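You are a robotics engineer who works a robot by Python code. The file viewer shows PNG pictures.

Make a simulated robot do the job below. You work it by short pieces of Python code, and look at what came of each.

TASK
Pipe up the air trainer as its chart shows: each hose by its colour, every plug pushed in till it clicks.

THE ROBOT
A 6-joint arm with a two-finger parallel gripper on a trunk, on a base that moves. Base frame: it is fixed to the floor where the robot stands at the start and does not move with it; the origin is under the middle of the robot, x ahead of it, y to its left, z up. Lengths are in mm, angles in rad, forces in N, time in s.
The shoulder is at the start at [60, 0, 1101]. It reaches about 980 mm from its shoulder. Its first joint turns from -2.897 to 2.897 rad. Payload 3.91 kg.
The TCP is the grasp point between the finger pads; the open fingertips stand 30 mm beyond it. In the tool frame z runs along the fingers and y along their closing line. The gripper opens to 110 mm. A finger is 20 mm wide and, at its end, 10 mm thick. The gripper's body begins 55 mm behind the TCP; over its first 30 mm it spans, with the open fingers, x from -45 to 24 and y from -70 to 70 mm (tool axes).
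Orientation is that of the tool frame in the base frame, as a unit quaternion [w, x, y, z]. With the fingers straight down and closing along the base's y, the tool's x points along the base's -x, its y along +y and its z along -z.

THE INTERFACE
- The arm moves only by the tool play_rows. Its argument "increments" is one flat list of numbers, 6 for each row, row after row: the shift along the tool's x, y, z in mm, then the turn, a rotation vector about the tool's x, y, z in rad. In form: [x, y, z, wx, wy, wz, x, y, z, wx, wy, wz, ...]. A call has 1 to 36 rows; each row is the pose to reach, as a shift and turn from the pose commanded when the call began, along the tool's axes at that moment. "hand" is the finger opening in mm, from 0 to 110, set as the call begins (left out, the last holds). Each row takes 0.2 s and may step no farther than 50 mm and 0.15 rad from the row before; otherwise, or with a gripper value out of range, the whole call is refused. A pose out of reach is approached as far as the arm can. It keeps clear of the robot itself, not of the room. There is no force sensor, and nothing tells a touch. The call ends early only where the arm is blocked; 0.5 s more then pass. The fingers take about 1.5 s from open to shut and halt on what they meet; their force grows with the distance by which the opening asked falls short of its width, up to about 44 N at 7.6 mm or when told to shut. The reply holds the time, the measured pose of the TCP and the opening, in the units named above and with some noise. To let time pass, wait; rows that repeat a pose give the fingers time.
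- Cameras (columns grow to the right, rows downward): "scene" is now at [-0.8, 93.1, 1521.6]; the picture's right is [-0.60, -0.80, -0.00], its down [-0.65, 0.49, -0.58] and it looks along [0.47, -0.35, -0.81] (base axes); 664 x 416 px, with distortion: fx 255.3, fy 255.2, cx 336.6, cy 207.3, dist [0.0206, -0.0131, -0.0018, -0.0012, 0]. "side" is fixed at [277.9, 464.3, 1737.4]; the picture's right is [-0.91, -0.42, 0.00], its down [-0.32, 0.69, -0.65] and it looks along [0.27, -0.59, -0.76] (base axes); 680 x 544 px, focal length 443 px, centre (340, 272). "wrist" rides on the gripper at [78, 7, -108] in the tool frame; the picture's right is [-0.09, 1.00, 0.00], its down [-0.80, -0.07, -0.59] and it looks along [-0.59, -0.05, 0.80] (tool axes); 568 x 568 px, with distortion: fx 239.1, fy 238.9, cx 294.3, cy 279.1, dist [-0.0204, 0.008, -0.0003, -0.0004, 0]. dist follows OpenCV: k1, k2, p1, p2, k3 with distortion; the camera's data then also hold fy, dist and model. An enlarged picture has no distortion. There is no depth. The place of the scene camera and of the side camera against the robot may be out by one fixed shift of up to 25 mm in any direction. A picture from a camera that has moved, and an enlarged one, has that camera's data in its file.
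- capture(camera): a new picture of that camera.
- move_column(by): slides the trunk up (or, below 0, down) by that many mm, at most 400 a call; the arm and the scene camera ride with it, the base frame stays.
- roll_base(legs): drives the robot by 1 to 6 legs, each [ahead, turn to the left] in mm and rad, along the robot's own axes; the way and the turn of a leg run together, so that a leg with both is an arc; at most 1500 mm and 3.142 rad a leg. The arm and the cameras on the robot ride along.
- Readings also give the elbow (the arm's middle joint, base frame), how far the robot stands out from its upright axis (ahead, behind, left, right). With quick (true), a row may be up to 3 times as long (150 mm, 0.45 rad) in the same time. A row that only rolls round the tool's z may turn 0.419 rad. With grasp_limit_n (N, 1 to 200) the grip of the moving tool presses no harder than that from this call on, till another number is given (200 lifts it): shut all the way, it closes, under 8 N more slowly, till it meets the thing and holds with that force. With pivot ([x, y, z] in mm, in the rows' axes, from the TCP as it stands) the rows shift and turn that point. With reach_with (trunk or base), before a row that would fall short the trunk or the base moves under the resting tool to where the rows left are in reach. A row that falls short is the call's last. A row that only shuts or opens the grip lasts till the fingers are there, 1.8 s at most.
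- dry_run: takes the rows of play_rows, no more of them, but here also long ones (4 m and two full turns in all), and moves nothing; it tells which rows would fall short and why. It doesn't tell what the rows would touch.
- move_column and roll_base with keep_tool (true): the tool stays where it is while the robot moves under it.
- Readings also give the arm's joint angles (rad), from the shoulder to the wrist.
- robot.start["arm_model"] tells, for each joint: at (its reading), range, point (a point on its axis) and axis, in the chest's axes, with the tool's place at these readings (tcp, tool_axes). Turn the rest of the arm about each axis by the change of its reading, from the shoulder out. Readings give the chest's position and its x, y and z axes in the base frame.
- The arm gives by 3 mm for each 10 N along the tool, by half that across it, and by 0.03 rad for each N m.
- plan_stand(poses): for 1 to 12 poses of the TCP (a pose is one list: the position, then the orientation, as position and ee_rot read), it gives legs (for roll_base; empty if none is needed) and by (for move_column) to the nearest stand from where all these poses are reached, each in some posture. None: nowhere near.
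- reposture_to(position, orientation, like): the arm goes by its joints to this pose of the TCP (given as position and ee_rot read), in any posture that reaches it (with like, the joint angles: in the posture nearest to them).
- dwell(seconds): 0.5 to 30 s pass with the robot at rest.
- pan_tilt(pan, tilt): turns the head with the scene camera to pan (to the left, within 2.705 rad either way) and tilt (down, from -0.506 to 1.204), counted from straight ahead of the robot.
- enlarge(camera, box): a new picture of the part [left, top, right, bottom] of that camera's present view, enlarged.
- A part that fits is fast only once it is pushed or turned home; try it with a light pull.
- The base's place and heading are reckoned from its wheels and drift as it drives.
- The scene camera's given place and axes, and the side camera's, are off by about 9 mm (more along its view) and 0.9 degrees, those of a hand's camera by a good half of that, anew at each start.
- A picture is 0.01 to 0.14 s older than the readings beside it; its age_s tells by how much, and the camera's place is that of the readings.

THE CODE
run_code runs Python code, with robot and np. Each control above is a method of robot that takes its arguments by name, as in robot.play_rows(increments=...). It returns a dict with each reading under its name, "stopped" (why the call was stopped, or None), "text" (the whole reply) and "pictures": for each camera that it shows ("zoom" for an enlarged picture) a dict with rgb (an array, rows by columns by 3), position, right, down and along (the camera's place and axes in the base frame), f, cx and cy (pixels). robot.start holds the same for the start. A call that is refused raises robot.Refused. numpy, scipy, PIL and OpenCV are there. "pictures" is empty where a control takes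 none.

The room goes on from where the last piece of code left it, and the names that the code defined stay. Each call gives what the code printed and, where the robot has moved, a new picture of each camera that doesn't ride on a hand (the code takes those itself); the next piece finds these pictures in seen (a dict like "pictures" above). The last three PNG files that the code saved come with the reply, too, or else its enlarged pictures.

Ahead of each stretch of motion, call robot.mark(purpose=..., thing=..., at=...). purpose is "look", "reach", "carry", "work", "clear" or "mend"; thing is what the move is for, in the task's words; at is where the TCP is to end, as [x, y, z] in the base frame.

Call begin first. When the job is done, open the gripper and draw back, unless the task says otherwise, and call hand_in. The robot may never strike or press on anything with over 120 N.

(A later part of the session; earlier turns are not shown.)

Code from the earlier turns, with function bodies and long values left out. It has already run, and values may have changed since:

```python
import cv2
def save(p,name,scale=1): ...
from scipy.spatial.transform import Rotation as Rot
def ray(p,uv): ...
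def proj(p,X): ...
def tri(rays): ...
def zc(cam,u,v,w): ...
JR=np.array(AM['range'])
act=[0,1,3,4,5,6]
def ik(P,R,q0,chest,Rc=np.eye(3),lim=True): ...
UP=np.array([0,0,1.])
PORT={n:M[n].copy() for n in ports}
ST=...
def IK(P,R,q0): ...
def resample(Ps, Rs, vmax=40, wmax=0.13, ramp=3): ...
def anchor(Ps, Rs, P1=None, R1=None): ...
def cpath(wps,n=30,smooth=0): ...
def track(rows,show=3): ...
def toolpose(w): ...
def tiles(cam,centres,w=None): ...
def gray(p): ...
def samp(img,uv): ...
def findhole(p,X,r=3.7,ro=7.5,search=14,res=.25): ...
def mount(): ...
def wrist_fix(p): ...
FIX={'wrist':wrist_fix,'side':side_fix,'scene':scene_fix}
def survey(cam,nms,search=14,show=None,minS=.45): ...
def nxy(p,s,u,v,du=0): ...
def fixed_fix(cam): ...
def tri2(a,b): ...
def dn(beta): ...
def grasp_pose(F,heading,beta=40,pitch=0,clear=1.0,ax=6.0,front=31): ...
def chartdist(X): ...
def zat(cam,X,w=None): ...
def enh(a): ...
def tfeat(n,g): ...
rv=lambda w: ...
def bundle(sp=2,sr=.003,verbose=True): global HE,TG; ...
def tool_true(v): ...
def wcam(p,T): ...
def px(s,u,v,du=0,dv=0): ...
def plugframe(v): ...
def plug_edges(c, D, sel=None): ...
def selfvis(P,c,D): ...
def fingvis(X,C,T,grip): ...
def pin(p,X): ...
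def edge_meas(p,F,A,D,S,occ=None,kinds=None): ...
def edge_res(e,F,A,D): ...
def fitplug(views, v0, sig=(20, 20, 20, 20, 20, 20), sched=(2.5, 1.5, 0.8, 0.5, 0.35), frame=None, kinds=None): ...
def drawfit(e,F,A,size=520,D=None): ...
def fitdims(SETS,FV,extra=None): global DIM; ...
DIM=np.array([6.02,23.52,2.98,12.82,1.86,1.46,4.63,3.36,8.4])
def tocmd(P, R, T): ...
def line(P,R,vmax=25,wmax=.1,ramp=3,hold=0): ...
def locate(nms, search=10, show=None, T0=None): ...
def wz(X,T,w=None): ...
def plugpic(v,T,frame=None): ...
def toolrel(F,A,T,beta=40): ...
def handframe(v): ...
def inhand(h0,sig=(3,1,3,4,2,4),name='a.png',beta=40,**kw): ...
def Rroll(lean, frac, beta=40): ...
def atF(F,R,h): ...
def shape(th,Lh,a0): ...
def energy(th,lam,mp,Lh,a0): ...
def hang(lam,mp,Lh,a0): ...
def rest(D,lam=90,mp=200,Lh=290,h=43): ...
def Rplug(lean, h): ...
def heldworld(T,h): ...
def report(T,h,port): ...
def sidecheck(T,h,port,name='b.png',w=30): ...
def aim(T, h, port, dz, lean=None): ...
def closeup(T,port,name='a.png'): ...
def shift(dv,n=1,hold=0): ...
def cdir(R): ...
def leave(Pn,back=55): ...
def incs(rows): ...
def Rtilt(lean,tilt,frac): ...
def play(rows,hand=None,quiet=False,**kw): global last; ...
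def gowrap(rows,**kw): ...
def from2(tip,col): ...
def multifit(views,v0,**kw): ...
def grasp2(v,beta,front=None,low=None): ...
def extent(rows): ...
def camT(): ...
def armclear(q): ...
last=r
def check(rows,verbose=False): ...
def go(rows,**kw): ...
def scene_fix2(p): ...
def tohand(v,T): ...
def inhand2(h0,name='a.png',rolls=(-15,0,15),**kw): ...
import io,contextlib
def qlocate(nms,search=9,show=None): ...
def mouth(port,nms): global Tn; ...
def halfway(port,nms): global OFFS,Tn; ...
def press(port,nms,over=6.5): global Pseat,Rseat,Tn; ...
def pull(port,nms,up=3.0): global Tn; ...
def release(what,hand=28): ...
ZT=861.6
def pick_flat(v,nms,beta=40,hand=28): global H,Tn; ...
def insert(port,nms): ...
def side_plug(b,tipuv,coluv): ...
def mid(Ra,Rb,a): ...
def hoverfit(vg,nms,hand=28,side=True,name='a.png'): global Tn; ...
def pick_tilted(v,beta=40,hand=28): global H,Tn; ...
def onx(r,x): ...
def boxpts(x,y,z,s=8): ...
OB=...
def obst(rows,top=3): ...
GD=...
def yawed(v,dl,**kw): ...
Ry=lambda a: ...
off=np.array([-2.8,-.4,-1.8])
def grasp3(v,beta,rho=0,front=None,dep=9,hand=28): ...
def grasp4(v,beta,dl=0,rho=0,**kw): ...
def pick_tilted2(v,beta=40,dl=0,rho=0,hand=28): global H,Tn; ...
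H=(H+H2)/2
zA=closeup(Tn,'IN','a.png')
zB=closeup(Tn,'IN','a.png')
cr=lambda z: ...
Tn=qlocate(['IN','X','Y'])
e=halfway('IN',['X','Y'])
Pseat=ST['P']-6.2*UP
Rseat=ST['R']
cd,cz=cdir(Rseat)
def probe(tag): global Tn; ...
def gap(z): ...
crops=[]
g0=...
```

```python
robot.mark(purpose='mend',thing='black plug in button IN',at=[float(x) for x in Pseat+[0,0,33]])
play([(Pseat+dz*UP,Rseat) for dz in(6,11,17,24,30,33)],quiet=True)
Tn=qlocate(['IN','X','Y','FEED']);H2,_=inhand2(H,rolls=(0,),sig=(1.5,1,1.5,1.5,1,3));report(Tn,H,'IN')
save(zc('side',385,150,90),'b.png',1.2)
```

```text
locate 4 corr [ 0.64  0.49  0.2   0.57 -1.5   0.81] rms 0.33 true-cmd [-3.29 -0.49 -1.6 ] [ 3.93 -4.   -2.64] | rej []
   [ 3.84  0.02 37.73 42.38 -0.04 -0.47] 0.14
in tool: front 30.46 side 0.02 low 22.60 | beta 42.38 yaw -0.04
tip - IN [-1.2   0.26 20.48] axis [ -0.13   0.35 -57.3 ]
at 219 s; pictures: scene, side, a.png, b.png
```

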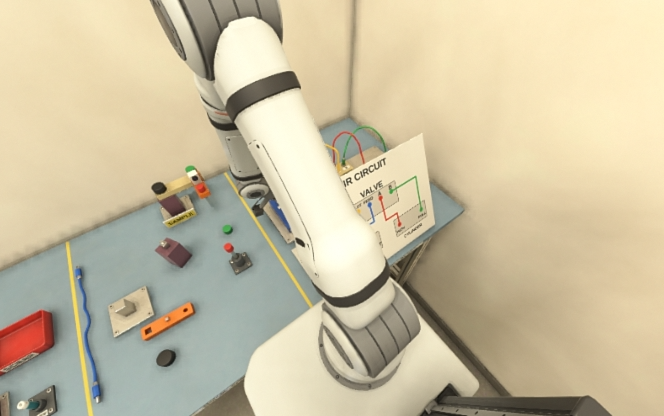

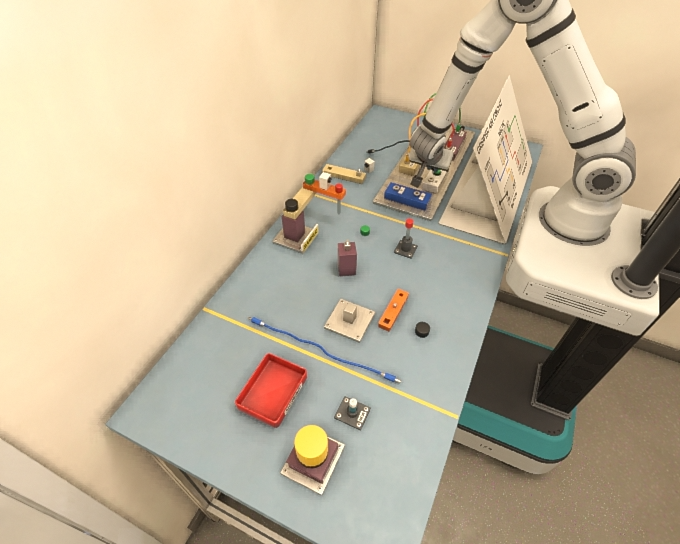

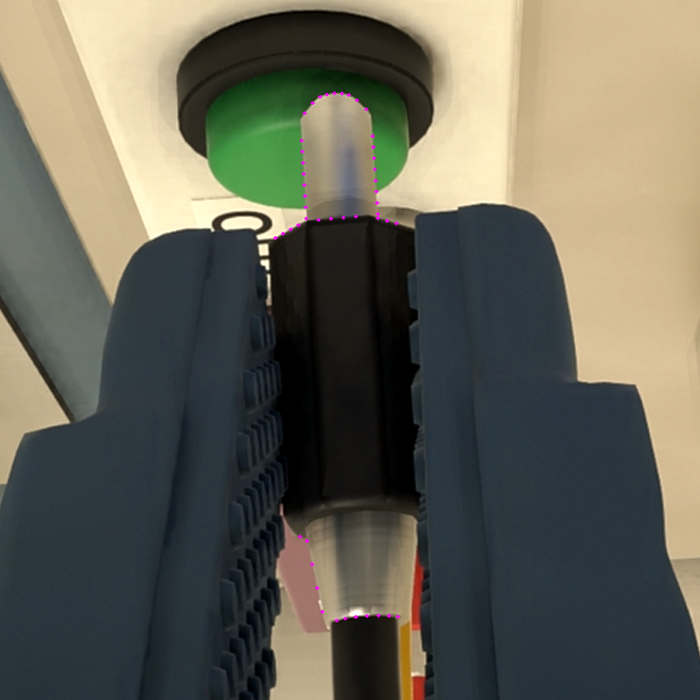

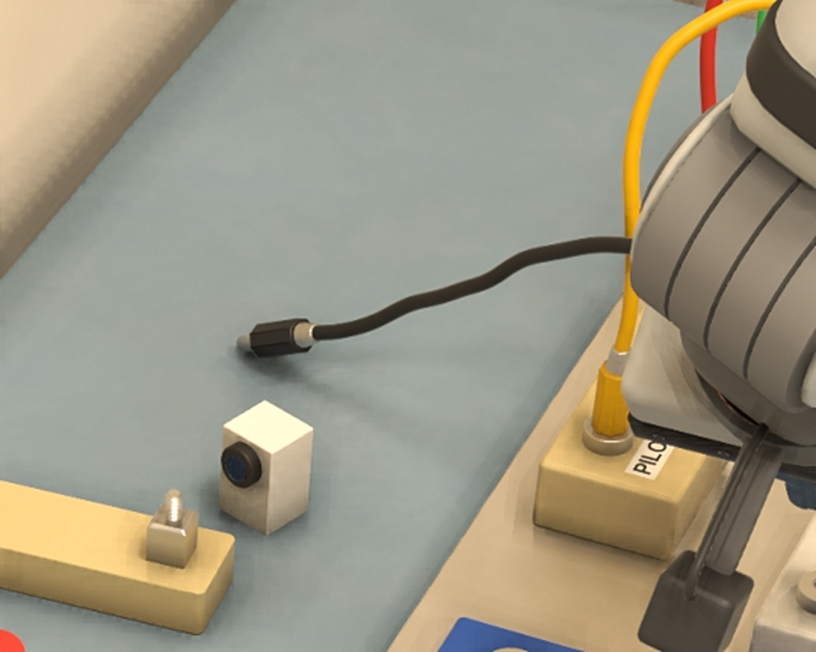

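```python
import inspect
print(DIM,OFFS)
r=robot.capture(camera='wrist');save(r['pictures']['wrist']['rgb'],'a.png')
r=robot.capture(camera='side');save(r['pictures']['side']['rgb'],'b.png')
```

```text
[ 6.02 23.52  2.98 12.82  1.86  1.46  4.63  3.36  8.4 ] [-2.21 -0.49 -1.92]
at 219 s; pictures: a.png, b.png
```

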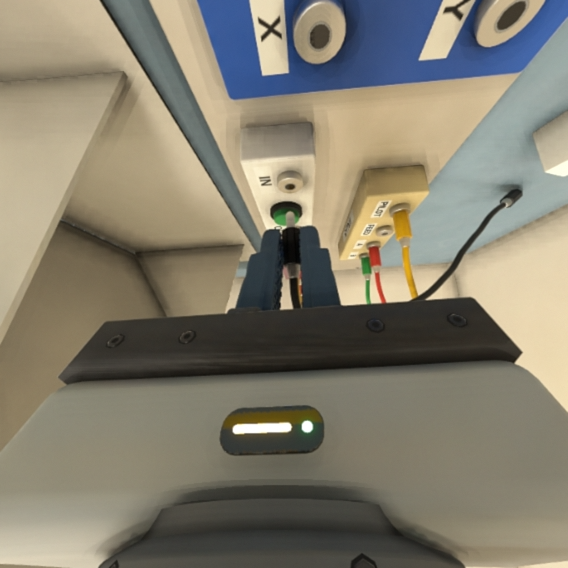

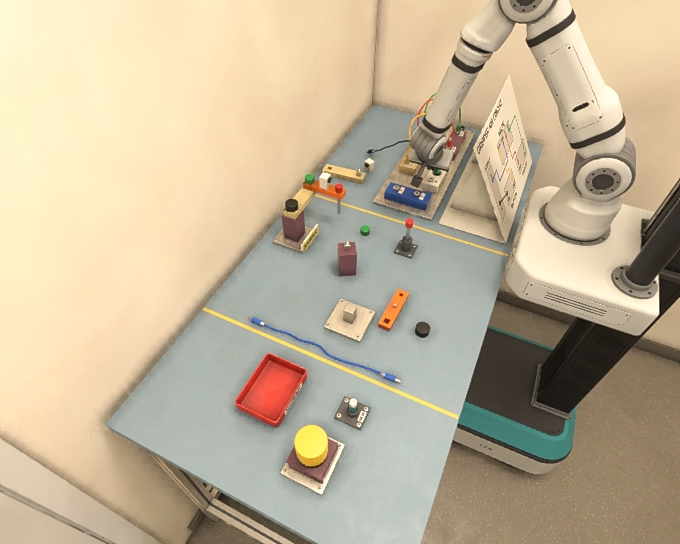

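```python
NM=['IN','X','Y','FEED']
H3,_=inhand2(H2,rolls=(0,),sig=(1.5,1,1.5,1.5,1,3))
H=(H2+H3)/2; H[:3]+=.4*dn(H[3])[1]
print(H)
Tn=qlocate(NM);report(Tn,H,'IN')
print(aim(Tn,H,'IN',4)[0]-ST['P'], Rot.from_matrix(aim(Tn,H,'IN',4)[1]@ST['R'].T).as_rotvec()*57.3)
```

```text
[ 3.83  0.02 37.78 42.42 -0.02 -0.4 ] 0.14
in tool: front 30.48 side 0.02 low 22.66 | beta 42.42 yaw -0.02
[ 3.54  0.02 38.03 42.4  -0.03 -0.44]
locate 4 corr [ 0.64  0.49  0.2   0.55 -1.49  0.79] rms 0.34 true-cmd [-3.28 -0.49 -1.6 ] [ 3.91 -4.   -2.66] | rej []
tip - IN [-1.16  1.12 20.62] axis [ -0.06   1.99 -57.27]
[  1.11   0.39 -17.39] [-1.99 -0.06 -0.  ]
at 219 s; pictures: a.png
```

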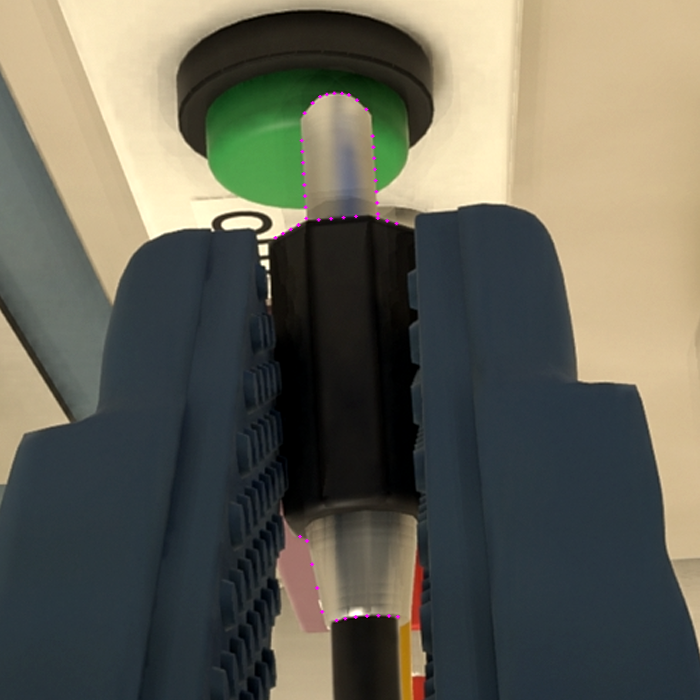

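```python
e=mouth('IN',NM)
if np.hypot(*e[:2])<2.5:
    e=halfway('IN',NM)
    print(e)
```

```text
locate 3 corr [ 0.06 -0.1  -0.06 -0.82 -1.97  0.26] rms 0.09 true-cmd [-2.89 -0.5  -1.53] [ 3.15 -1.62  6.3 ] | rej ['FEED']
tip - IN [ 0.49 -0.04  4.08] axis [ -0.14  -0.04 -57.3 ]
locate 2 corr [ 1.7  -0.16 -0.77 -0.2   0.83  0.3 ] rms 0.03 true-cmd [-2.99  0.   -0.45] [-5.9  -3.53  3.93] | rej ['FEED']
tip - IN [-0.07  0.12 -5.21] axis [  0.11  -0.52 -57.3 ]
[-0.07  0.12 -5.21]
at 222 s; pictures: scene, side, a.png
```

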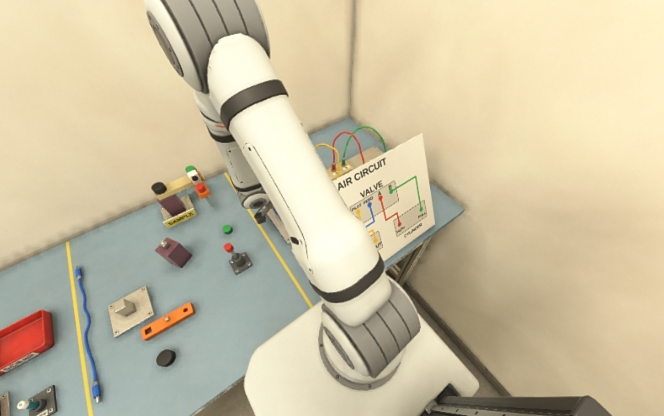

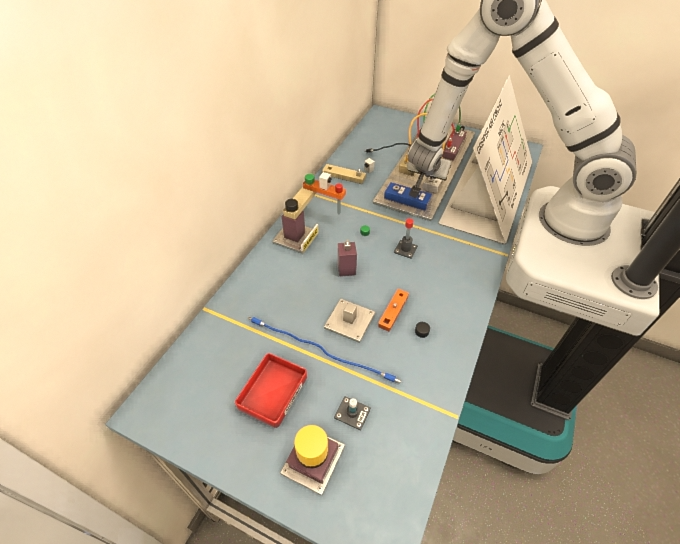

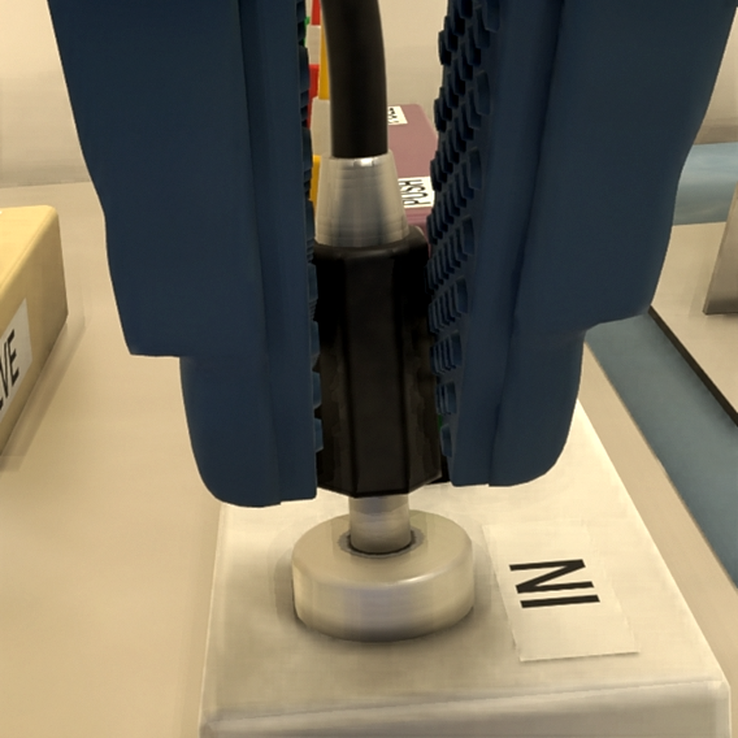

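```python
t1,zp=press('IN',NM)
if t1[2]<-12.1:
    t2,zq=pull('IN',NM)
    print(t2-t1)
```

```text
locate 2 corr [ 0.68 -0.26  0.82  0.17  0.3   0.32] rms 0.01 true-cmd [-3.15  2.19  4.56] [-10.42  -7.2    4.05] | rej ['FEED']
tip - IN [ -0.03   0.01 -12.79] axis [  0.32  -0.78 -57.29]
press force about 26 N
locate 2 corr [-0.11 -0.42  0.4   0.05  0.2   0.2 ] rms 0.01 true-cmd [-2.87 -1.42 -4.64] [ 2.49 -1.83  4.34] | rej ['FEED']
tip - IN [ -0.03   0.03 -12.79] axis [  0.01  -0.04 -57.3 ]
pull force about 13 N
[-0.    0.02  0.  ]
at 224 s; pictures: scene, side, b.png, c.png
```

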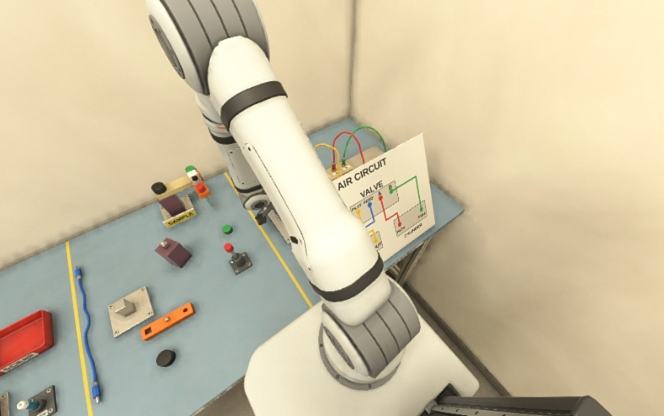

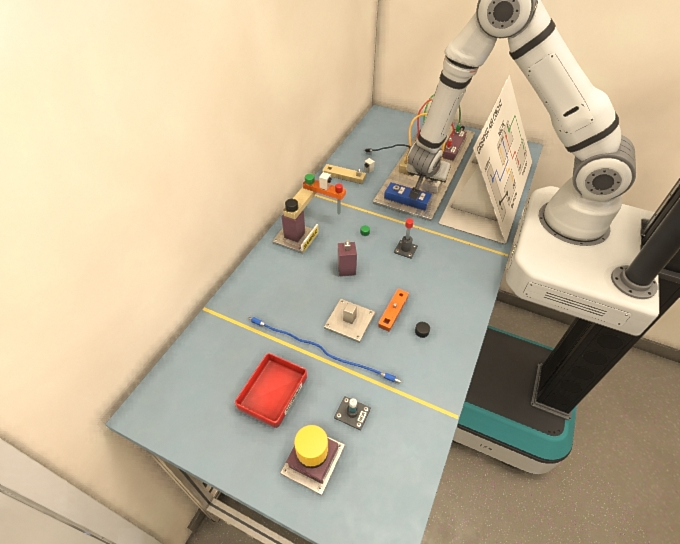

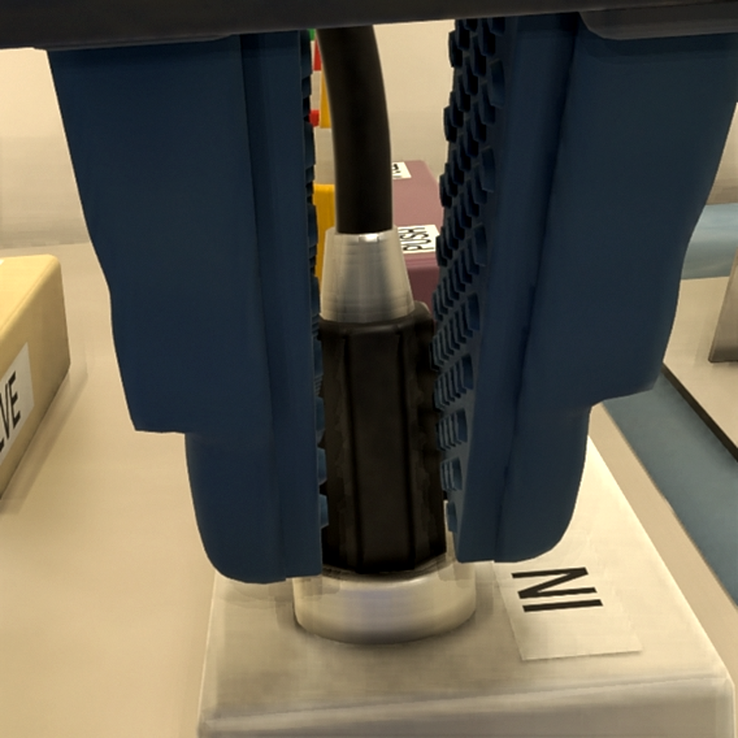

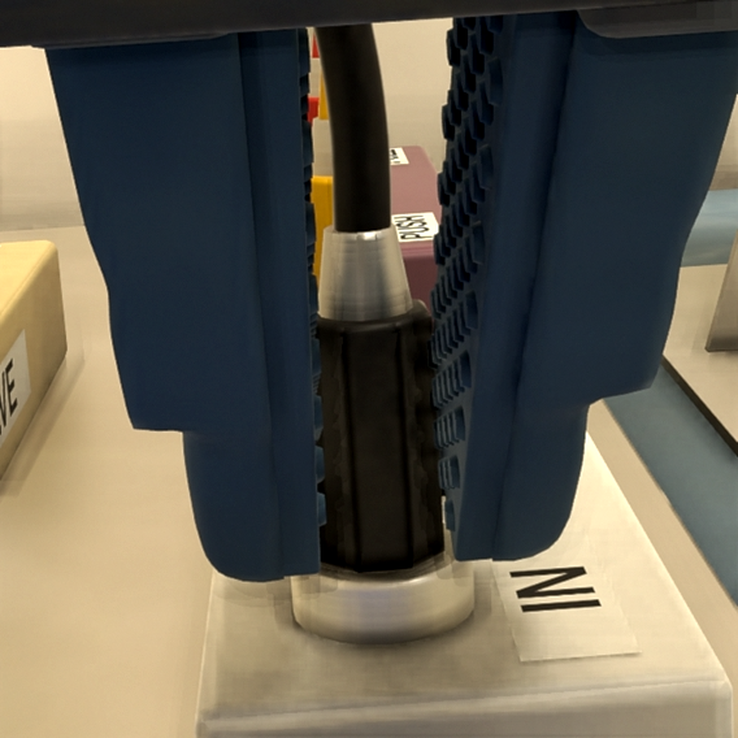

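```python
zs=FIX['side'](zat('side',np.array([740,-735,878.]),40));save(enh(zs['rgb']),'a.png')
zw=wz(np.array([740,-735,878.]),Tn,100);save(enh(zw['rgb']),'b.png')
z=FIX['side'](zc('side',400,135,130));save(z['rgb'],'c.png')
print(zs['rgb'].shape,zw['rgb'].shape)
```

```text
(544, 680, 3) (568, 568, 3)
at 224 s; pictures: a.png, b.png, c.png
```

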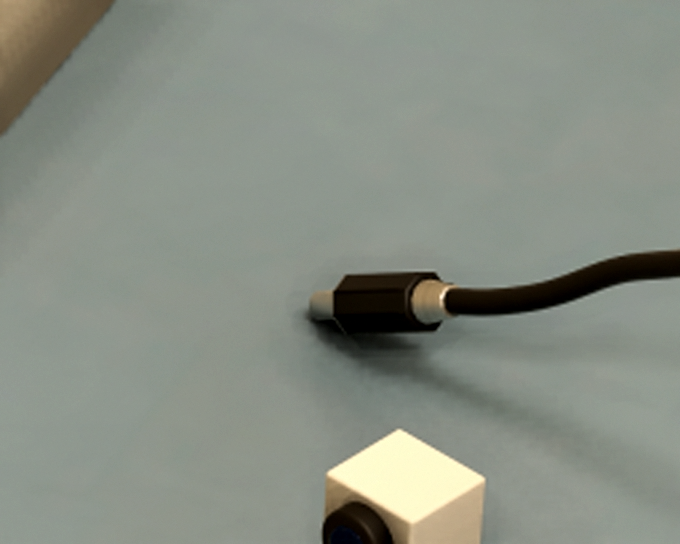

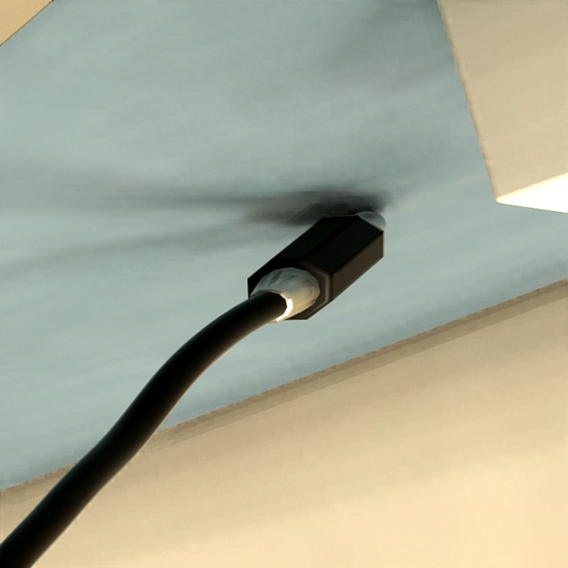

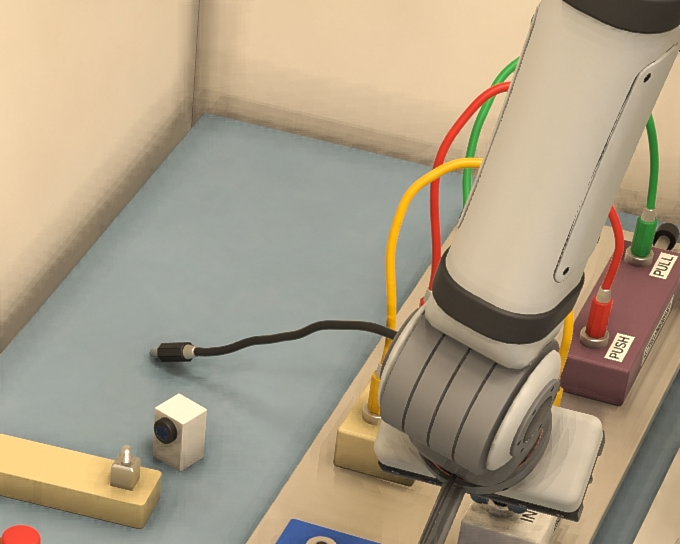

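```python
tip=tri([ray(zs,(310,306)),ray(zw,(378,217))]);col=tri([ray(zs,(450,299)),ray(zw,(268,306))])
print(tip,col)
tip=tip[0] if isinstance(tip,tuple) else tip; col=col[0] if isinstance(col,tuple) else col
v0=from2(tip,col);print(v0)
vk,sd,E,m=multifit([(zs,None),(zw,None)],v0,sig=(5,5,3,6,6,15),sched=(2,1.5,.8,.5));print(vk,sd,m,'tip z',(vk[:3]+12.8*plugframe(vk)[1][:,0])[2]-ZT)
save(drawfit(E[0],*plugframe(vk)),'a.png');save(drawfit(E[1],*plugframe(vk)),'b.png')
print(OB)
```

```text
(array([ 749.4 , -742.26,  862.16]), [0.5533693894773493, 0.553369389477289]) (array([ 712.61, -728.97,  882.87]), [0.053687659134556566, 0.0536876591345061])
length 44.3
[ 738.94 -738.49  868.05  -19.87   27.9     0.  ]
[ 737.58 -738.47  868.79  -21.28   27.46  -23.86] [0.06 0.06 0.05 0.13 0.11 0.51] 0.6239708112933735 tip z 1.2860118365819062
{'probe': [(np.float64(461.6074482168929), np.float64(-359.8808869192935), 11, 967), (np.float64(461.6074482168929), np.float64(-359.8808869192935), 16, 910)], 'cube': [(688, -644, 19, 902)], 'tanbar': [(695, -583, 18, 880), (710, -583, 18, 880), (725, -583, 18, 880), (740, -583, 18, 880), (755, -583, 18, 880), (770, -583, 18, 880), (785, -583, 18, 880), (800, -583, 18, 880), (815, -583, 18, 880), (698, -586, 9, 906)], 'gcap': [(590, -374, 14, 880)], 'purple': [(579, -229, 29, 968)], 'sample': [(665, -372, 18, 1022), (680, -372, 18, 1022), (695, -372, 18, 1022), (710, -372, 18, 1022), (725, -372, 18, 1022), (740, -372, 18, 1022), (755, -372, 18, 1022), (757, -370, 25, 990), (757, -350, 25, 990), (757, -330, 25, 990), (757, -310, 25, 990), (757, -290, 25, 990), (757, -270, 25, 990)], 'supply': [(490, -551, 21, 906), (505, -551, 21, 906), (520, -551, 21, 906), (535, -551, 21, 906), (550, -551, 21, 906), (565, -551, 21, 906)], 'button': [(np.float64(477.07017031745875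), np.float64(-673.6009430629949), 12, np.float64(910.0217864614497))], 'post': [(503, -80, 17, 905)], 'newcell': [(400, 125, 14, 925)], 'estop': [(480, 240, 55, 950)], 'bcap': [(350, -160, 18, 882)], 'tray': [(560, 90, 25, 893), (560, 130, 25, 893), (560, 170, 25, 893), (610, 90, 25, 893), (610, 130, 25, 893), (610, 170, 25, 893)]}
at 224 s; pictures: a.png, b.png
```

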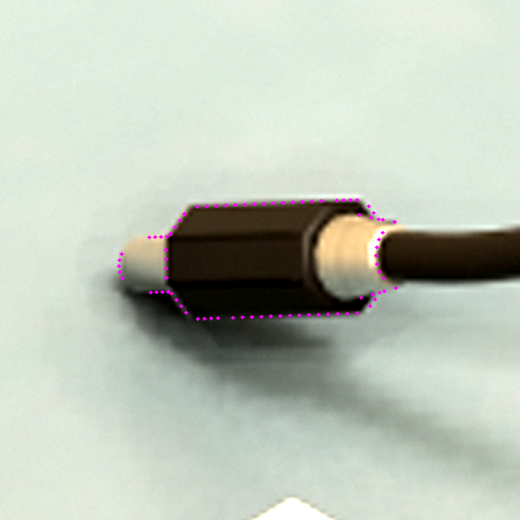

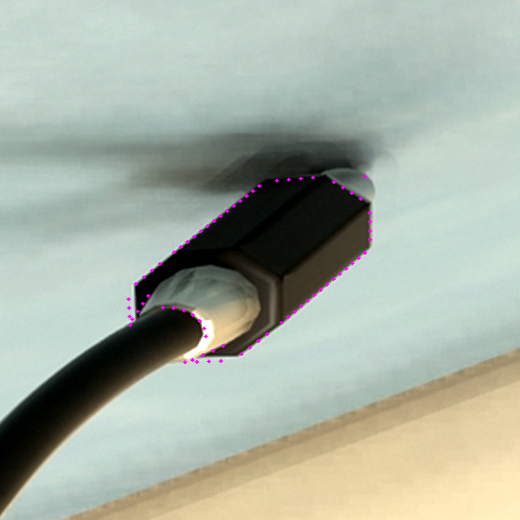

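```python
print({k:np.round(v,1) for k,v in PORT.items()});print(ST['q'][act],JR[act].T, GD.shape,GD.min(0),GD.max(0))
def arch(a,b,top=1082,bulge=12,n=40):
    A,B=PORT[a],PORT[b];c=(A+B)/2;u=(B-A);u[2]=0;L=np.linalg.norm(u);u/=L
    r=L/2;zc_=top-min(r*1.3+bulge,top-945);t=np.linspace(0,np.pi,n)
    top_=np.array([c+u*(-r*np.cos(x))+UP*(zc_-c[2]+(top-zc_)*np.sin(x)) for x in t])
    return np.vstack([np.linspace(A,top_[0],12),top_,np.linspace(top_[-1],B,12)])
HO={'yellow':arch('OUT','PILOT'),'red':arch('PUSH','A'),'green':arch('PULL','B')}
from scipy.interpolate import CubicSpline
def spl(pts,n=60):
    pts=np.array(pts,float);s=np.r_[0,np.cumsum(np.linalg.norm(np.diff(pts,axis=0),axis=1))];return CubicSpline(s,pts)(np.linspace(0,s[-1],n))
blk=spl([PORT['IN'],PORT['IN']+[0,0,35],PORT['IN']+[8,-4,75],[530,-655,1003],[590,-676,980],[650,-703,925],col])
print('len',np.linalg.norm(np.diff(blk,axis=0),axis=1).sum())
im=z['rgb'].copy()
for n,L in list(HO.items())+[('k',blk)]:
    for a in proj(z,L): cv2.circle(im,(int(a[0]),int(a[1])),2,(255,0,255),-1)
save(im,'a.png')
from scipy.spatial import cKDTree
def hoseclear(rows,H_=None):
    H_=H_ or HO;out={}
    for n,L in H_.items():
        T=cKDTree(L);d=[T.query(P+GD@R.T)[0].min() for P,R in rows];out[n]=(round(min(d)),int(np.argmin(d)))
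    return out
for dl in (0,10,20):
    Pg,Rg,c=grasp4(vk,40,dl);q,e=IK(Pg,Rg,ST['q']);print(dl,Pg,c,q[act],e)
```

```text
{'Y': array([ 563.4, -550.5,  905. ]), 'X': array([ 499.4, -550.1,  905. ]), 'IN': array([ 482.9, -635. ,  904.9]), 'OUT': array([ 482.4, -719. ,  905. ]), 'PILOT': array([ 578.6, -689.6,  905. ]), 'FEED': array([ 578.3, -733.6,  904.9]), 'A': array([ 578. , -777.5,  905. ]), 'B': array([ 577.7, -821.6,  904.9]), 'PUSH': array([ 481.8, -824.9,  904.9]), 'PULL': array([ 481.2, -928.8,  905. ])}
[-0.04  0.69  2.27 -1.36  0.76  2.88] [[-2.86 -1.47  0.03 -2.86 -2.01 -3.  ]
 [ 2.86  2.06  2.57  2.86  2.01  3.  ]] (1348, 3) [ -47.  -56. -230.] [98. 56. 30.]
len 361.3232261001428
0 [ 719.4  -731.4   899.14] 6.000435709708881 [0.38 0.94 1.58 0.14 0.23 3.  ] 6.128837842005061
10 [ 719.06 -732.58  899.14] 6.000435709708881 [0.39 0.94 1.57 0.29 0.25 2.68] 3.772360739042252e-13
20 [ 718.92 -733.81  899.14] 6.000435709708881 [0.42 0.95 1.55 0.5  0.31 2.3 ] 2.8752962786268143e-13
at 224 s; pictures: a.png
```

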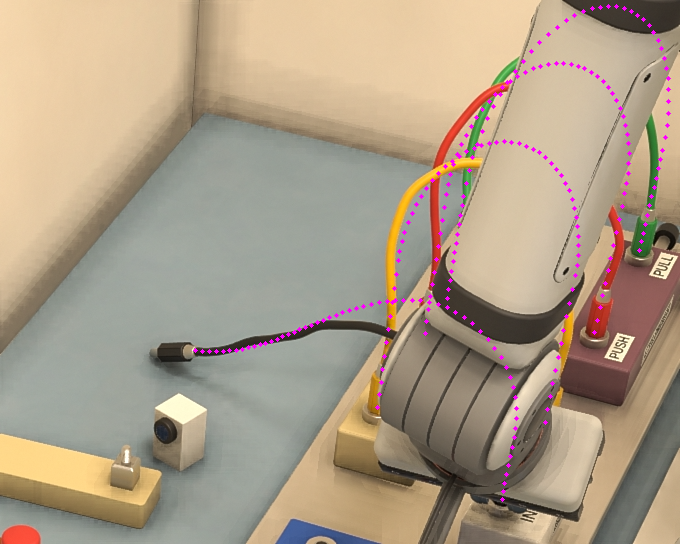

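```python
def qpath(rows,q0=None):
    q=(ST['q'] if q0 is None else q0).copy();Q=[];E=0
    for P,R in rows:
        q,e=IK(P,R,q);Q.append(q[act].copy());E=max(E,e)
    return np.array(Q),E,q
keep=ST['P'].copy();ST['P']=Pseat.copy()
HO['black']=blk[:-8]
res={}
for dl in (10,15):
  Pg,Rg,c=grasp4(vk,40,dl);Pp=Pg-Rg[:,2]*20+[0,0,28]-off
  for name,(t1,t2) in {'slerp':(0,0),'a':(8,8),'b':(-8,-8),'c':(0,10)}.items():
    Rm1=mid(Rseat,Rg,.35)@Ry(np.radians(t1)) if False else mid(Rseat,Rg,.35)@rv([0,np.radians(t1),0]);Rm2=mid(Rseat,Rg,.8)@rv([0,np.radians(t2),0])
    wps=[(Pseat-Rseat[:,2]*55+[0,6,0],Rseat),(np.array([590,-570,1030.]),Rm1),(np.array([690,-660,1005.]),Rm2),(Pp,Rg)]
    rows=resample(*cpath(wps,smooth=14),vmax=36,wmax=.13)
    Q,E,_=qpath(rows);res[dl,name]=rows
    print(dl,name,len(rows),'err %.1f'%E,'J7 max %.2f'%Q[:,5].max(),'J6 min %.2f'%Q[:,4].min(),'dq %.2f'%np.abs(np.diff(Q,axis=0)).max(),hoseclear(rows[4:]),obst(rows[3:]))
ST['P']=keep
```

```text
10 slerp 19 err 0.0 J7 max 2.87 J6 min 0.31 dq 0.14 {'yellow': (55, 12), 'red': (68, 14), 'green': (88, 14), 'black': (45, 12)} {'cube': 38, 'supply': 56, 'tanbar': 72}
10 a 19 err 0.0 J7 max 2.84 J6 min 0.31 dq 0.14 {'yellow': (50, 12), 'red': (68, 14), 'green': (88, 14), 'black': (46, 13)} {'cube': 39, 'supply': 54, 'tanbar': 73}
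10 b 19 err 0.0 J7 max 2.92 J6 min 0.31 dq 0.15 {'yellow': (56, 14), 'red': (68, 14), 'green': (88, 14), 'black': (43, 12)} {'cube': 38, 'supply': 58, 'sample': 70}
10 c 19 err 0.0 J7 max 2.84 J6 min 0.29 dq 0.15 {'yellow': (48, 11), 'red': (68, 14), 'green': (88, 14), 'black': (46, 13)} {'cube': 39, 'supply': 56, 'tanbar': 73}
15 slerp 19 err 0.0 J7 max 2.84 J6 min 0.33 dq 0.14 {'yellow': (54, 13), 'red': (62, 14), 'green': (87, 14), 'black': (45, 12)} {'cube': 38, 'supply': 56, 'tanbar': 72}
15 a 19 err 0.0 J7 max 2.84 J6 min 0.33 dq 0.14 {'yellow': (49, 12), 'red': (62, 14), 'green': (87, 14), 'black': (45, 13)} {'cube': 38, 'supply': 54, 'tanbar': 73}
15 b 19 err 0.0 J7 max 2.84 J6 min 0.33 dq 0.15 {'yellow': (55, 13), 'red': (62, 14), 'green': (87, 14), 'black': (43, 12)} {'cube': 38, 'supply': 58, 'sample': 71}
15 c 19 err 0.0 J7 max 2.84 J6 min 0.31 dq 0.15 {'yellow': (48, 12), 'red': (62, 14), 'green': (87, 14), 'black': (45, 13)} {'cube': 39, 'supply': 56, 'tanbar': 73}
at 224 s; pictures: none, as the robot has not moved
```

```python
rows=res[10,'slerp'];Pg,Rg,c=grasp4(vk,40,10)
keep=ST['P'].copy();ST['P']=Pseat.copy();ok=check(rows);ST['P']=keep
if ok:
    release('black plug in button IN')
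    robot.mark(purpose='reach',thing='second plug of the black hose',at=[float(x) for x in Pg])
    r=gowrap(rows)
    if r is not None:
        vh=hoverfit(vk,[])
        z=FIX['side'](zc('side',400,145,130));save(z['rgb'],'b.png')
        save(robot.capture(camera='wrist')['pictures']['wrist']['rgb'],'c.png')
```

```text
rows 19 ik err 0.0 max dq 0.11 joint margin 0.14 arm-chart 103 xmax 769 ymin -792 zmin 916 chart 79 q end [0.39 0.84 1.61 0.24 0.31 2.74]
t 229.3 cmd [ 714.34 -730.68  947.41] meas-cmd [-3.44 -0.12 -2.11] rot mrad [-3.92 -2.51  0.13] grip 27.5 q [0.4  0.84 1.62 0.25 0.3  2.72]
[ 736.06 -738.83  867.89  -22.4    26.59   15.21] [0.03 0.02 0.54 0.09 0.38 1.46] 0.46 tip z 0.6
at 229 s; pictures: scene, side, a.png, b.png, c.png
```

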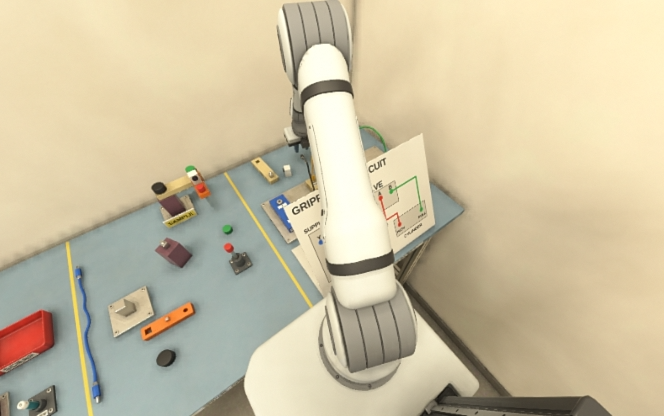

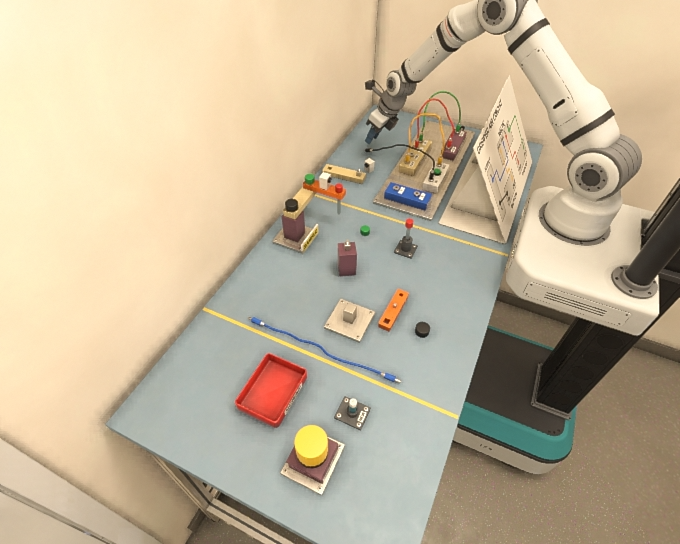

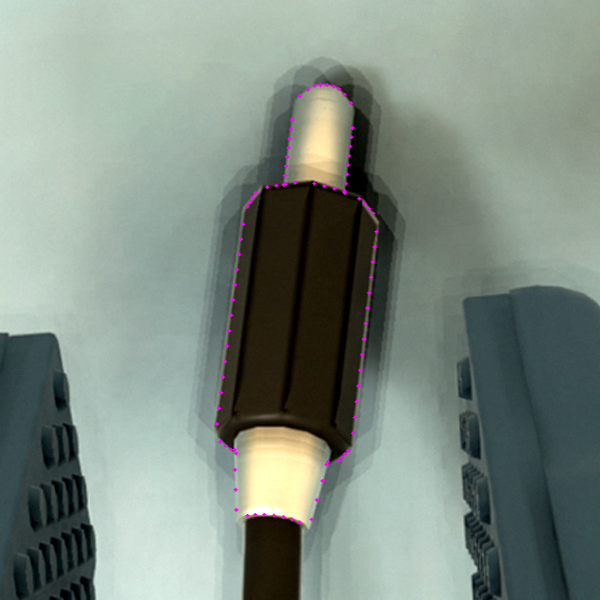

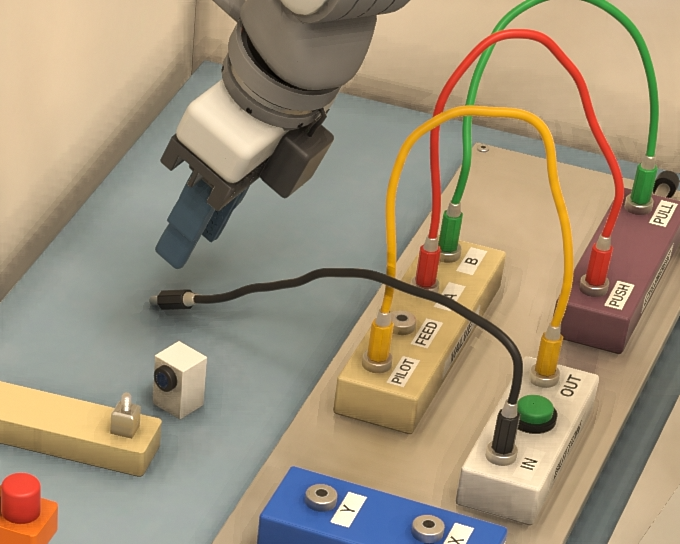

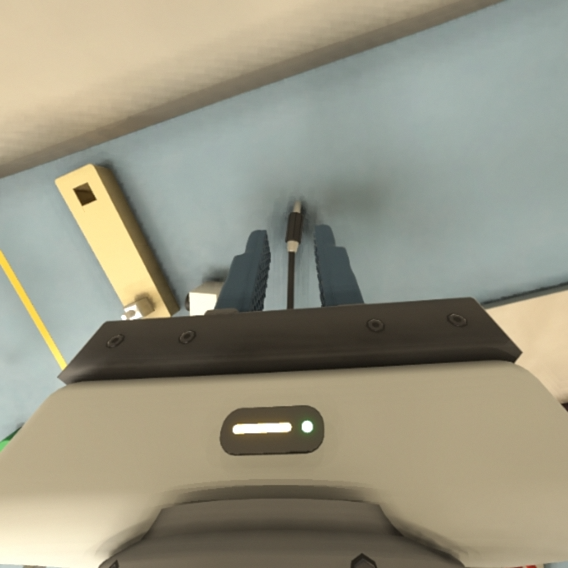

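```python
for dl in (5,10):
  for rho in (-8,0,8):
    Pg,Rg,c=grasp4(vh,40,dl,rho);q,e=IK(Pg,Rg,ST['q']);h0=tohand(vh,(Pg,Rg));print(dl,rho,Pg,'%.1f'%c,q[act],'%.1f'%e,h0)
```

```text
5 -8 [ 718.06 -729.43  897.79] 2.1 [ 0.37  0.93  1.6  -0.03  0.19  3.  ] 12.2 [  6.21   1.08  35.59  39.29   4.41 -19.53]
5 0 [ 717.39 -731.84  897.95] 4.8 [0.38 0.94 1.59 0.14 0.21 2.94] 0.0 [ 6.33  1.09 35.49 39.91  4.47 17.45]
5 8 [ 716.57 -734.2   897.79] 2.1 [0.42 0.94 1.59 0.56 0.25 2.6 ] 0.0 [ 6.45  1.08 35.39 40.54  4.44  9.43]
10 -8 [ 717.68 -730.01  897.79] 2.1 [ 0.36  0.93  1.6  -0.1   0.19  3.  ] 2.8 [  5.97   2.14  35.63  38.4    8.8  -17.18]
10 0 [ 717.22 -732.46  897.95] 4.8 [0.39 0.94 1.59 0.31 0.22 2.68] 0.0 [ 6.2   2.17 35.44 39.65  8.93 19.72]
10 8 [ 716.61 -734.89  897.79] 2.1 [0.43 0.95 1.57 0.64 0.29 2.44] 0.0 [ 6.43  2.16 35.24 40.9   8.89 11.62]
at 229 s; pictures: none, as the robot has not moved
```

```python
Pg,Rg,c=grasp4(vh,40,3,7);print(IK(Pg,Rg,ST['q'])[0][act],c)
v2=pick_tilted2(vh,40,3,7);print(H,last['grip_width'])
```

```text
[0.41 0.94 1.59 0.47 0.23 2.72] 2.3975968233456797
clearance 2.4
rows 6 ik err 0.0 max dq 0.05 joint margin 0.25 arm-chart 180 xmax 770 ymin -797 zmin 866 chart 230 q end [0.4  0.94 1.57 0.44 0.24 2.75]
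t 231.0 cmd [ 721.72 -733.91  900.17] meas-cmd [-2.52 -1.09 -1.87] rot mrad [-0.04 -1.2   1.66] grip 27.5 q [0.41 0.94 1.58 0.47 0.23 2.72]
[ 736.83 -738.17  869.46  -22.59   27.04   20.4 ] 0.57
in hand [ 6.85  0.67 34.21 39.94  2.93 14.69] front beyond lead 1.2, axis above corner 10.2 side -0.0
t 231.9 cmd [ 721.74 -733.86  900.17] meas-cmd [-2.64 -1.14 -2.27] rot mrad [-0.04 -1.2   1.66] grip 11.3 q [0.41 0.94 1.58 0.47 0.24 2.72]
   [ 6.13 -0.14 35.14 39.52 -0.63 20.08] 0.17
   [ 6.14 -0.14 35.12 39.49 -0.63 16.78] 0.20
in tool: front 31.01 side -0.14 low 17.63 | beta 39.52 yaw -0.63
[ 6.13 -0.14 35.14 39.52 -0.63 20.08] 11.3
at 232 s; pictures: scene, side, b.png, a.png
```

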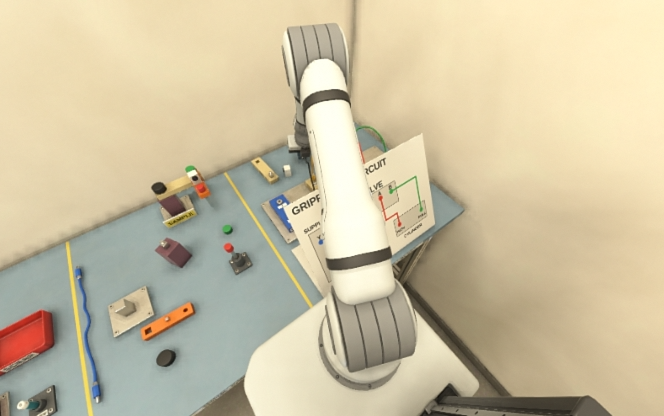

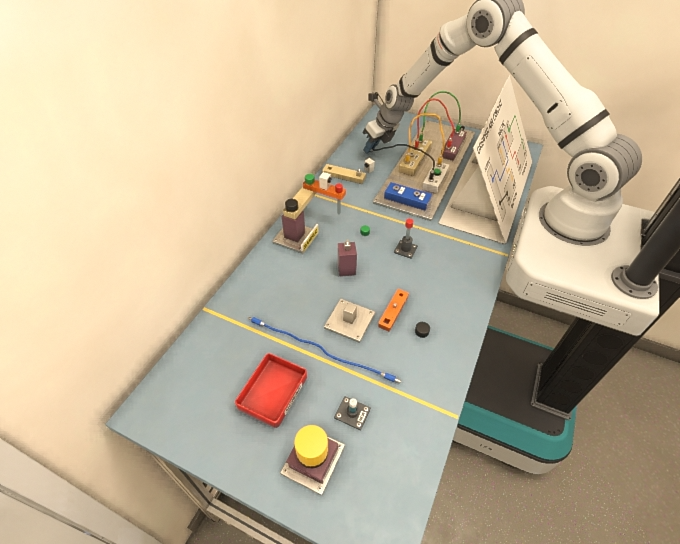

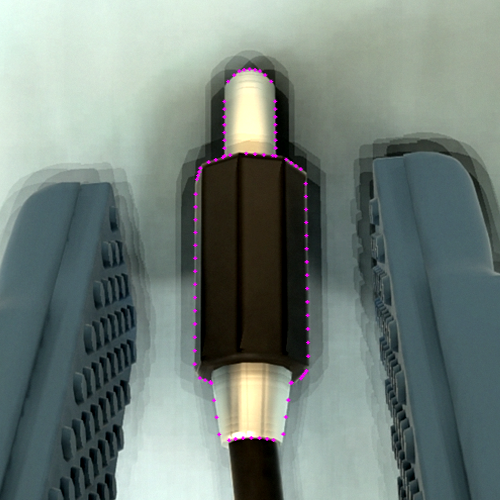

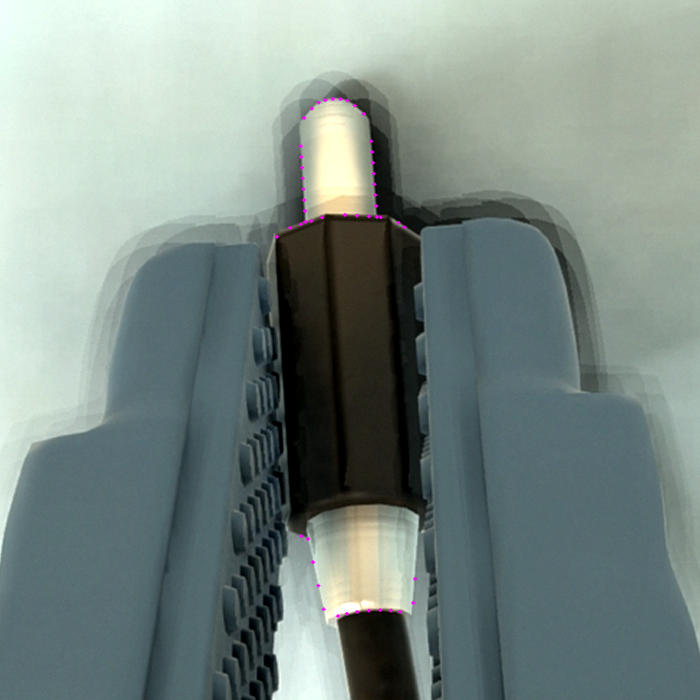

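```python
HO.pop('black',None)
res={}
for L in (70,85):
  Re=Rplug(L,H);Pe=atF(PORT['X']+[0,0,12.8+14]-off,Re,H)[0];R0=ST['R'];F0=ST['P']+R0@H[:3]
  for name,(a,b) in {'s':(.12,.55),'t':(.2,.65)}.items():
    wps=[atF(F0+[-18,8,55],mid(R0,Re,a*.3),H),atF([665,-660,975],mid(R0,Re,a+.15),H),atF([575,-575,985],mid(R0,Re,b+.2),H),atF(PORT['X']+[4,0,65],Re,H),(Pe,Re)]
    rows=resample(*cpath(wps,smooth=14),vmax=32,wmax=.12);res[L,name]=rows
    Q,E,_=qpath(rows)
    print(L,name,len(rows),'err %.1f'%E,'J7 max %.2f'%Q[:,5].max(),'J6 min %.2f'%Q[:,4].min(),'dq %.2f'%np.abs(np.diff(Q,axis=0)).max(),hoseclear(rows),obst(rows[:-4]));check(rows)
    print('  max dist from IN',max(np.linalg.norm(P+R@H[:3]-PORT['IN']) for P,R in rows))
```

```text
70 s 20 err 40.0 J7 max 3.00 J6 min -1.31 dq 0.08 {'yellow': (35, 5), 'red': (56, 1), 'green': (80, 0)} {'cube': 39, 'sample': 64, 'supply': 71}
rows 20 ik err 40.0 max dq 1.20 joint margin 0.00 arm-chart 158 xmax 767 ymin -796 zmin 876 chart 110 q end [-0.29  0.85  1.98  2.19 -1.27  2.53]
  max dist from IN 275.5536329131786
70 t 20 err 39.4 J7 max 3.00 J6 min -1.33 dq 0.09 {'yellow': (43, 5), 'red': (58, 0), 'green': (80, 0)} {'cube': 39, 'sample': 61, 'supply': 73}
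rows 20 ik err 39.4 max dq 1.20 joint margin 0.00 arm-chart 157 xmax 768 ymin -796 zmin 876 chart 110 q end [-0.29  0.85  1.98  2.19 -1.27  2.53]
  max dist from IN 275.62222739162587
85 s 22 err 39.8 J7 max 3.00 J6 min -1.19 dq 0.08 {'yellow': (33, 5), 'red': (56, 1), 'green': (80, 0)} {'cube': 39, 'sample': 68, 'supply': 70}
rows 22 ik err 39.8 max dq 1.20 joint margin 0.00 arm-chart 158 xmax 767 ymin -796 zmin 876 chart 89 q end [-0.33  0.8   2.13  1.96 -1.17  2.6 ]
  max dist from IN 275.6370123282489
85 t 22 err 39.0 J7 max 3.00 J6 min -1.20 dq 0.09 {'yellow': (42, 5), 'red': (58, 0), 'green': (80, 0)} {'cube': 38, 'sample': 62, 'supply': 72}
rows 22 ik err 39.0 max dq 1.20 joint margin 0.00 arm-chart 157 xmax 768 ymin -796 zmin 876 chart 89 q end [-0.33  0.8   2.13  1.96 -1.17  2.6 ]
  max dist from IN 275.7076325297878
at 232 s; pictures: none, as the robot has not moved
```

```python
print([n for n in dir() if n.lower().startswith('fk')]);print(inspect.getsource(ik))
qIN=ST['q'].copy();qIN[act]=[-0.04,0.69,2.27,-1.36,0.76,2.88]
for L in (50,60,70,85,100):
  Re=Rplug(L,H);Pe=atF(PORT['X']+[0,0,12.8+14]-off,Re,H)[0];q,e=IK(Pe,Re,qIN);print(L,q[act],e,np.round(armclear(q)),extent([(Pe,Re)]),obst([(Pe-[0,0,33],Re)]))
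```

```text
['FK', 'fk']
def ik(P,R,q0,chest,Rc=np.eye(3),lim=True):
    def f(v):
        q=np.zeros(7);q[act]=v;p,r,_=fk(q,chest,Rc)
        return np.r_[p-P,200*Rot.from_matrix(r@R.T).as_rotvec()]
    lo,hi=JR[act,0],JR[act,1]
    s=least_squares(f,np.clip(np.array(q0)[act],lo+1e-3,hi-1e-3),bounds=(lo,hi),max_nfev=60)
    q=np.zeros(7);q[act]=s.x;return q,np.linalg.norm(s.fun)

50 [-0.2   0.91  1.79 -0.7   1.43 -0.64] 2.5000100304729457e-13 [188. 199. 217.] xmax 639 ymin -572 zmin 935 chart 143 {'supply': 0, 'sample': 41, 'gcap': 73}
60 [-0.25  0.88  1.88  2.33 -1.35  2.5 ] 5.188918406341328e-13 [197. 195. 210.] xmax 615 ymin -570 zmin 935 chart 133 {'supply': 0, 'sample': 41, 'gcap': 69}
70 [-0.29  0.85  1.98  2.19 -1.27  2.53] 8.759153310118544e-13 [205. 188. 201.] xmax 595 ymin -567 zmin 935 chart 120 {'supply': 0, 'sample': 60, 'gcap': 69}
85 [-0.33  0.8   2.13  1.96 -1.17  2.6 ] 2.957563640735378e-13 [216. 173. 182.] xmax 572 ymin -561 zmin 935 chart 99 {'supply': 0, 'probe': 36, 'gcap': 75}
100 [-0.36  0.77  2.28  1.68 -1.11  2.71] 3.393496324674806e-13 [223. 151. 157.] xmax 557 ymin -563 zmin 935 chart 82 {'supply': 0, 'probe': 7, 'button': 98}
at 232 s; pictures: none, as the robot has not moved
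```

```python
print(Rseat.round(2));print(Rplug(91,H).round(2))
print(IK(Pseat,Rseat,qIN)[0][act],IK(Pseat,Rplug(91,H),qIN)[0][act])
q=qIN.copy()
for y in np.linspace(0,85,6):
    q,e=IK(Pseat+[16*y/85,y,0],Rseat,q);print(y,q[act],e)
print(robot.start['arm_model'])
```

```text
[[-0.01  1.    0.01]
 [ 0.74  0.02 -0.68]
 [-0.68 -0.   -0.74]]
[[-0.01  1.    0.02]
 [ 0.77  0.02 -0.64]
 [-0.64  0.01 -0.77]]
[-0.17  0.87  2.26  1.62 -1.15  2.78] [-0.16  0.84  2.27  1.61 -1.1   2.78]
0.0 [-0.17  0.87  2.26  1.62 -1.15  2.78] 3.6926799700788573e-13
17.0 [-0.21  0.87  2.24  1.67 -1.15  2.76] 2.3974942275081946e-13
34.0 [-0.26  0.87  2.22  1.72 -1.16  2.74] 4.2222080524345923e-13
51.0 [-0.29  0.88  2.2   1.77 -1.16  2.72] 2.885653699413921e-13
68.0 [-0.33  0.88  2.17  1.81 -1.17  2.7 ] 7.013238034357823e-13
85.0 [-0.37  0.89  2.14  1.86 -1.18  2.68] 3.7612028824607115e-13
{'at': [1.84429, 0.12549, 0.0, 1.87972, -0.00017, 1.13656, -1.84429], 'range': [[-2.86234, 2.86234], [-1.46608, 2.05949], [0.0, 0.0], [0.03491, 2.56563], [-2.86234, 2.86234], [-2.00713, 2.00713], [-3.00197, 3.00197]], 'point': [[60.1, 0.0, -159.9], [60.1, 0.0, 0.1], [56.1, -14.4, 119.2], [36.5, -84.3, 392.3], [3.2, -203.0, 376.7], [-58.5, -422.8, 270.9], [-58.5, -422.8, 200.9]], 'axis': [[-0.0001, 0.0, -1.0], [0.9628, -0.2701, -0.0001], [0.0, 0.0, 0.0], [0.9628, -0.2701, -0.0001], [-0.2451, -0.8734, -0.4208], [0.9628, -0.2701, -0.0002], [-0.0001, 0.0001, -1.0]], 'slides': [False, False, False, False, False, False, False], 'tcp': [-58.5, -422.8, 65.9], 'tool_axes': [[-1.0, 0.0, 0.0001], [0.0, 1.0, 0.0001], [-0.0001, 0.0001, -1.0]]}
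at 232 s; pictures: none, as the robot has not moved
```

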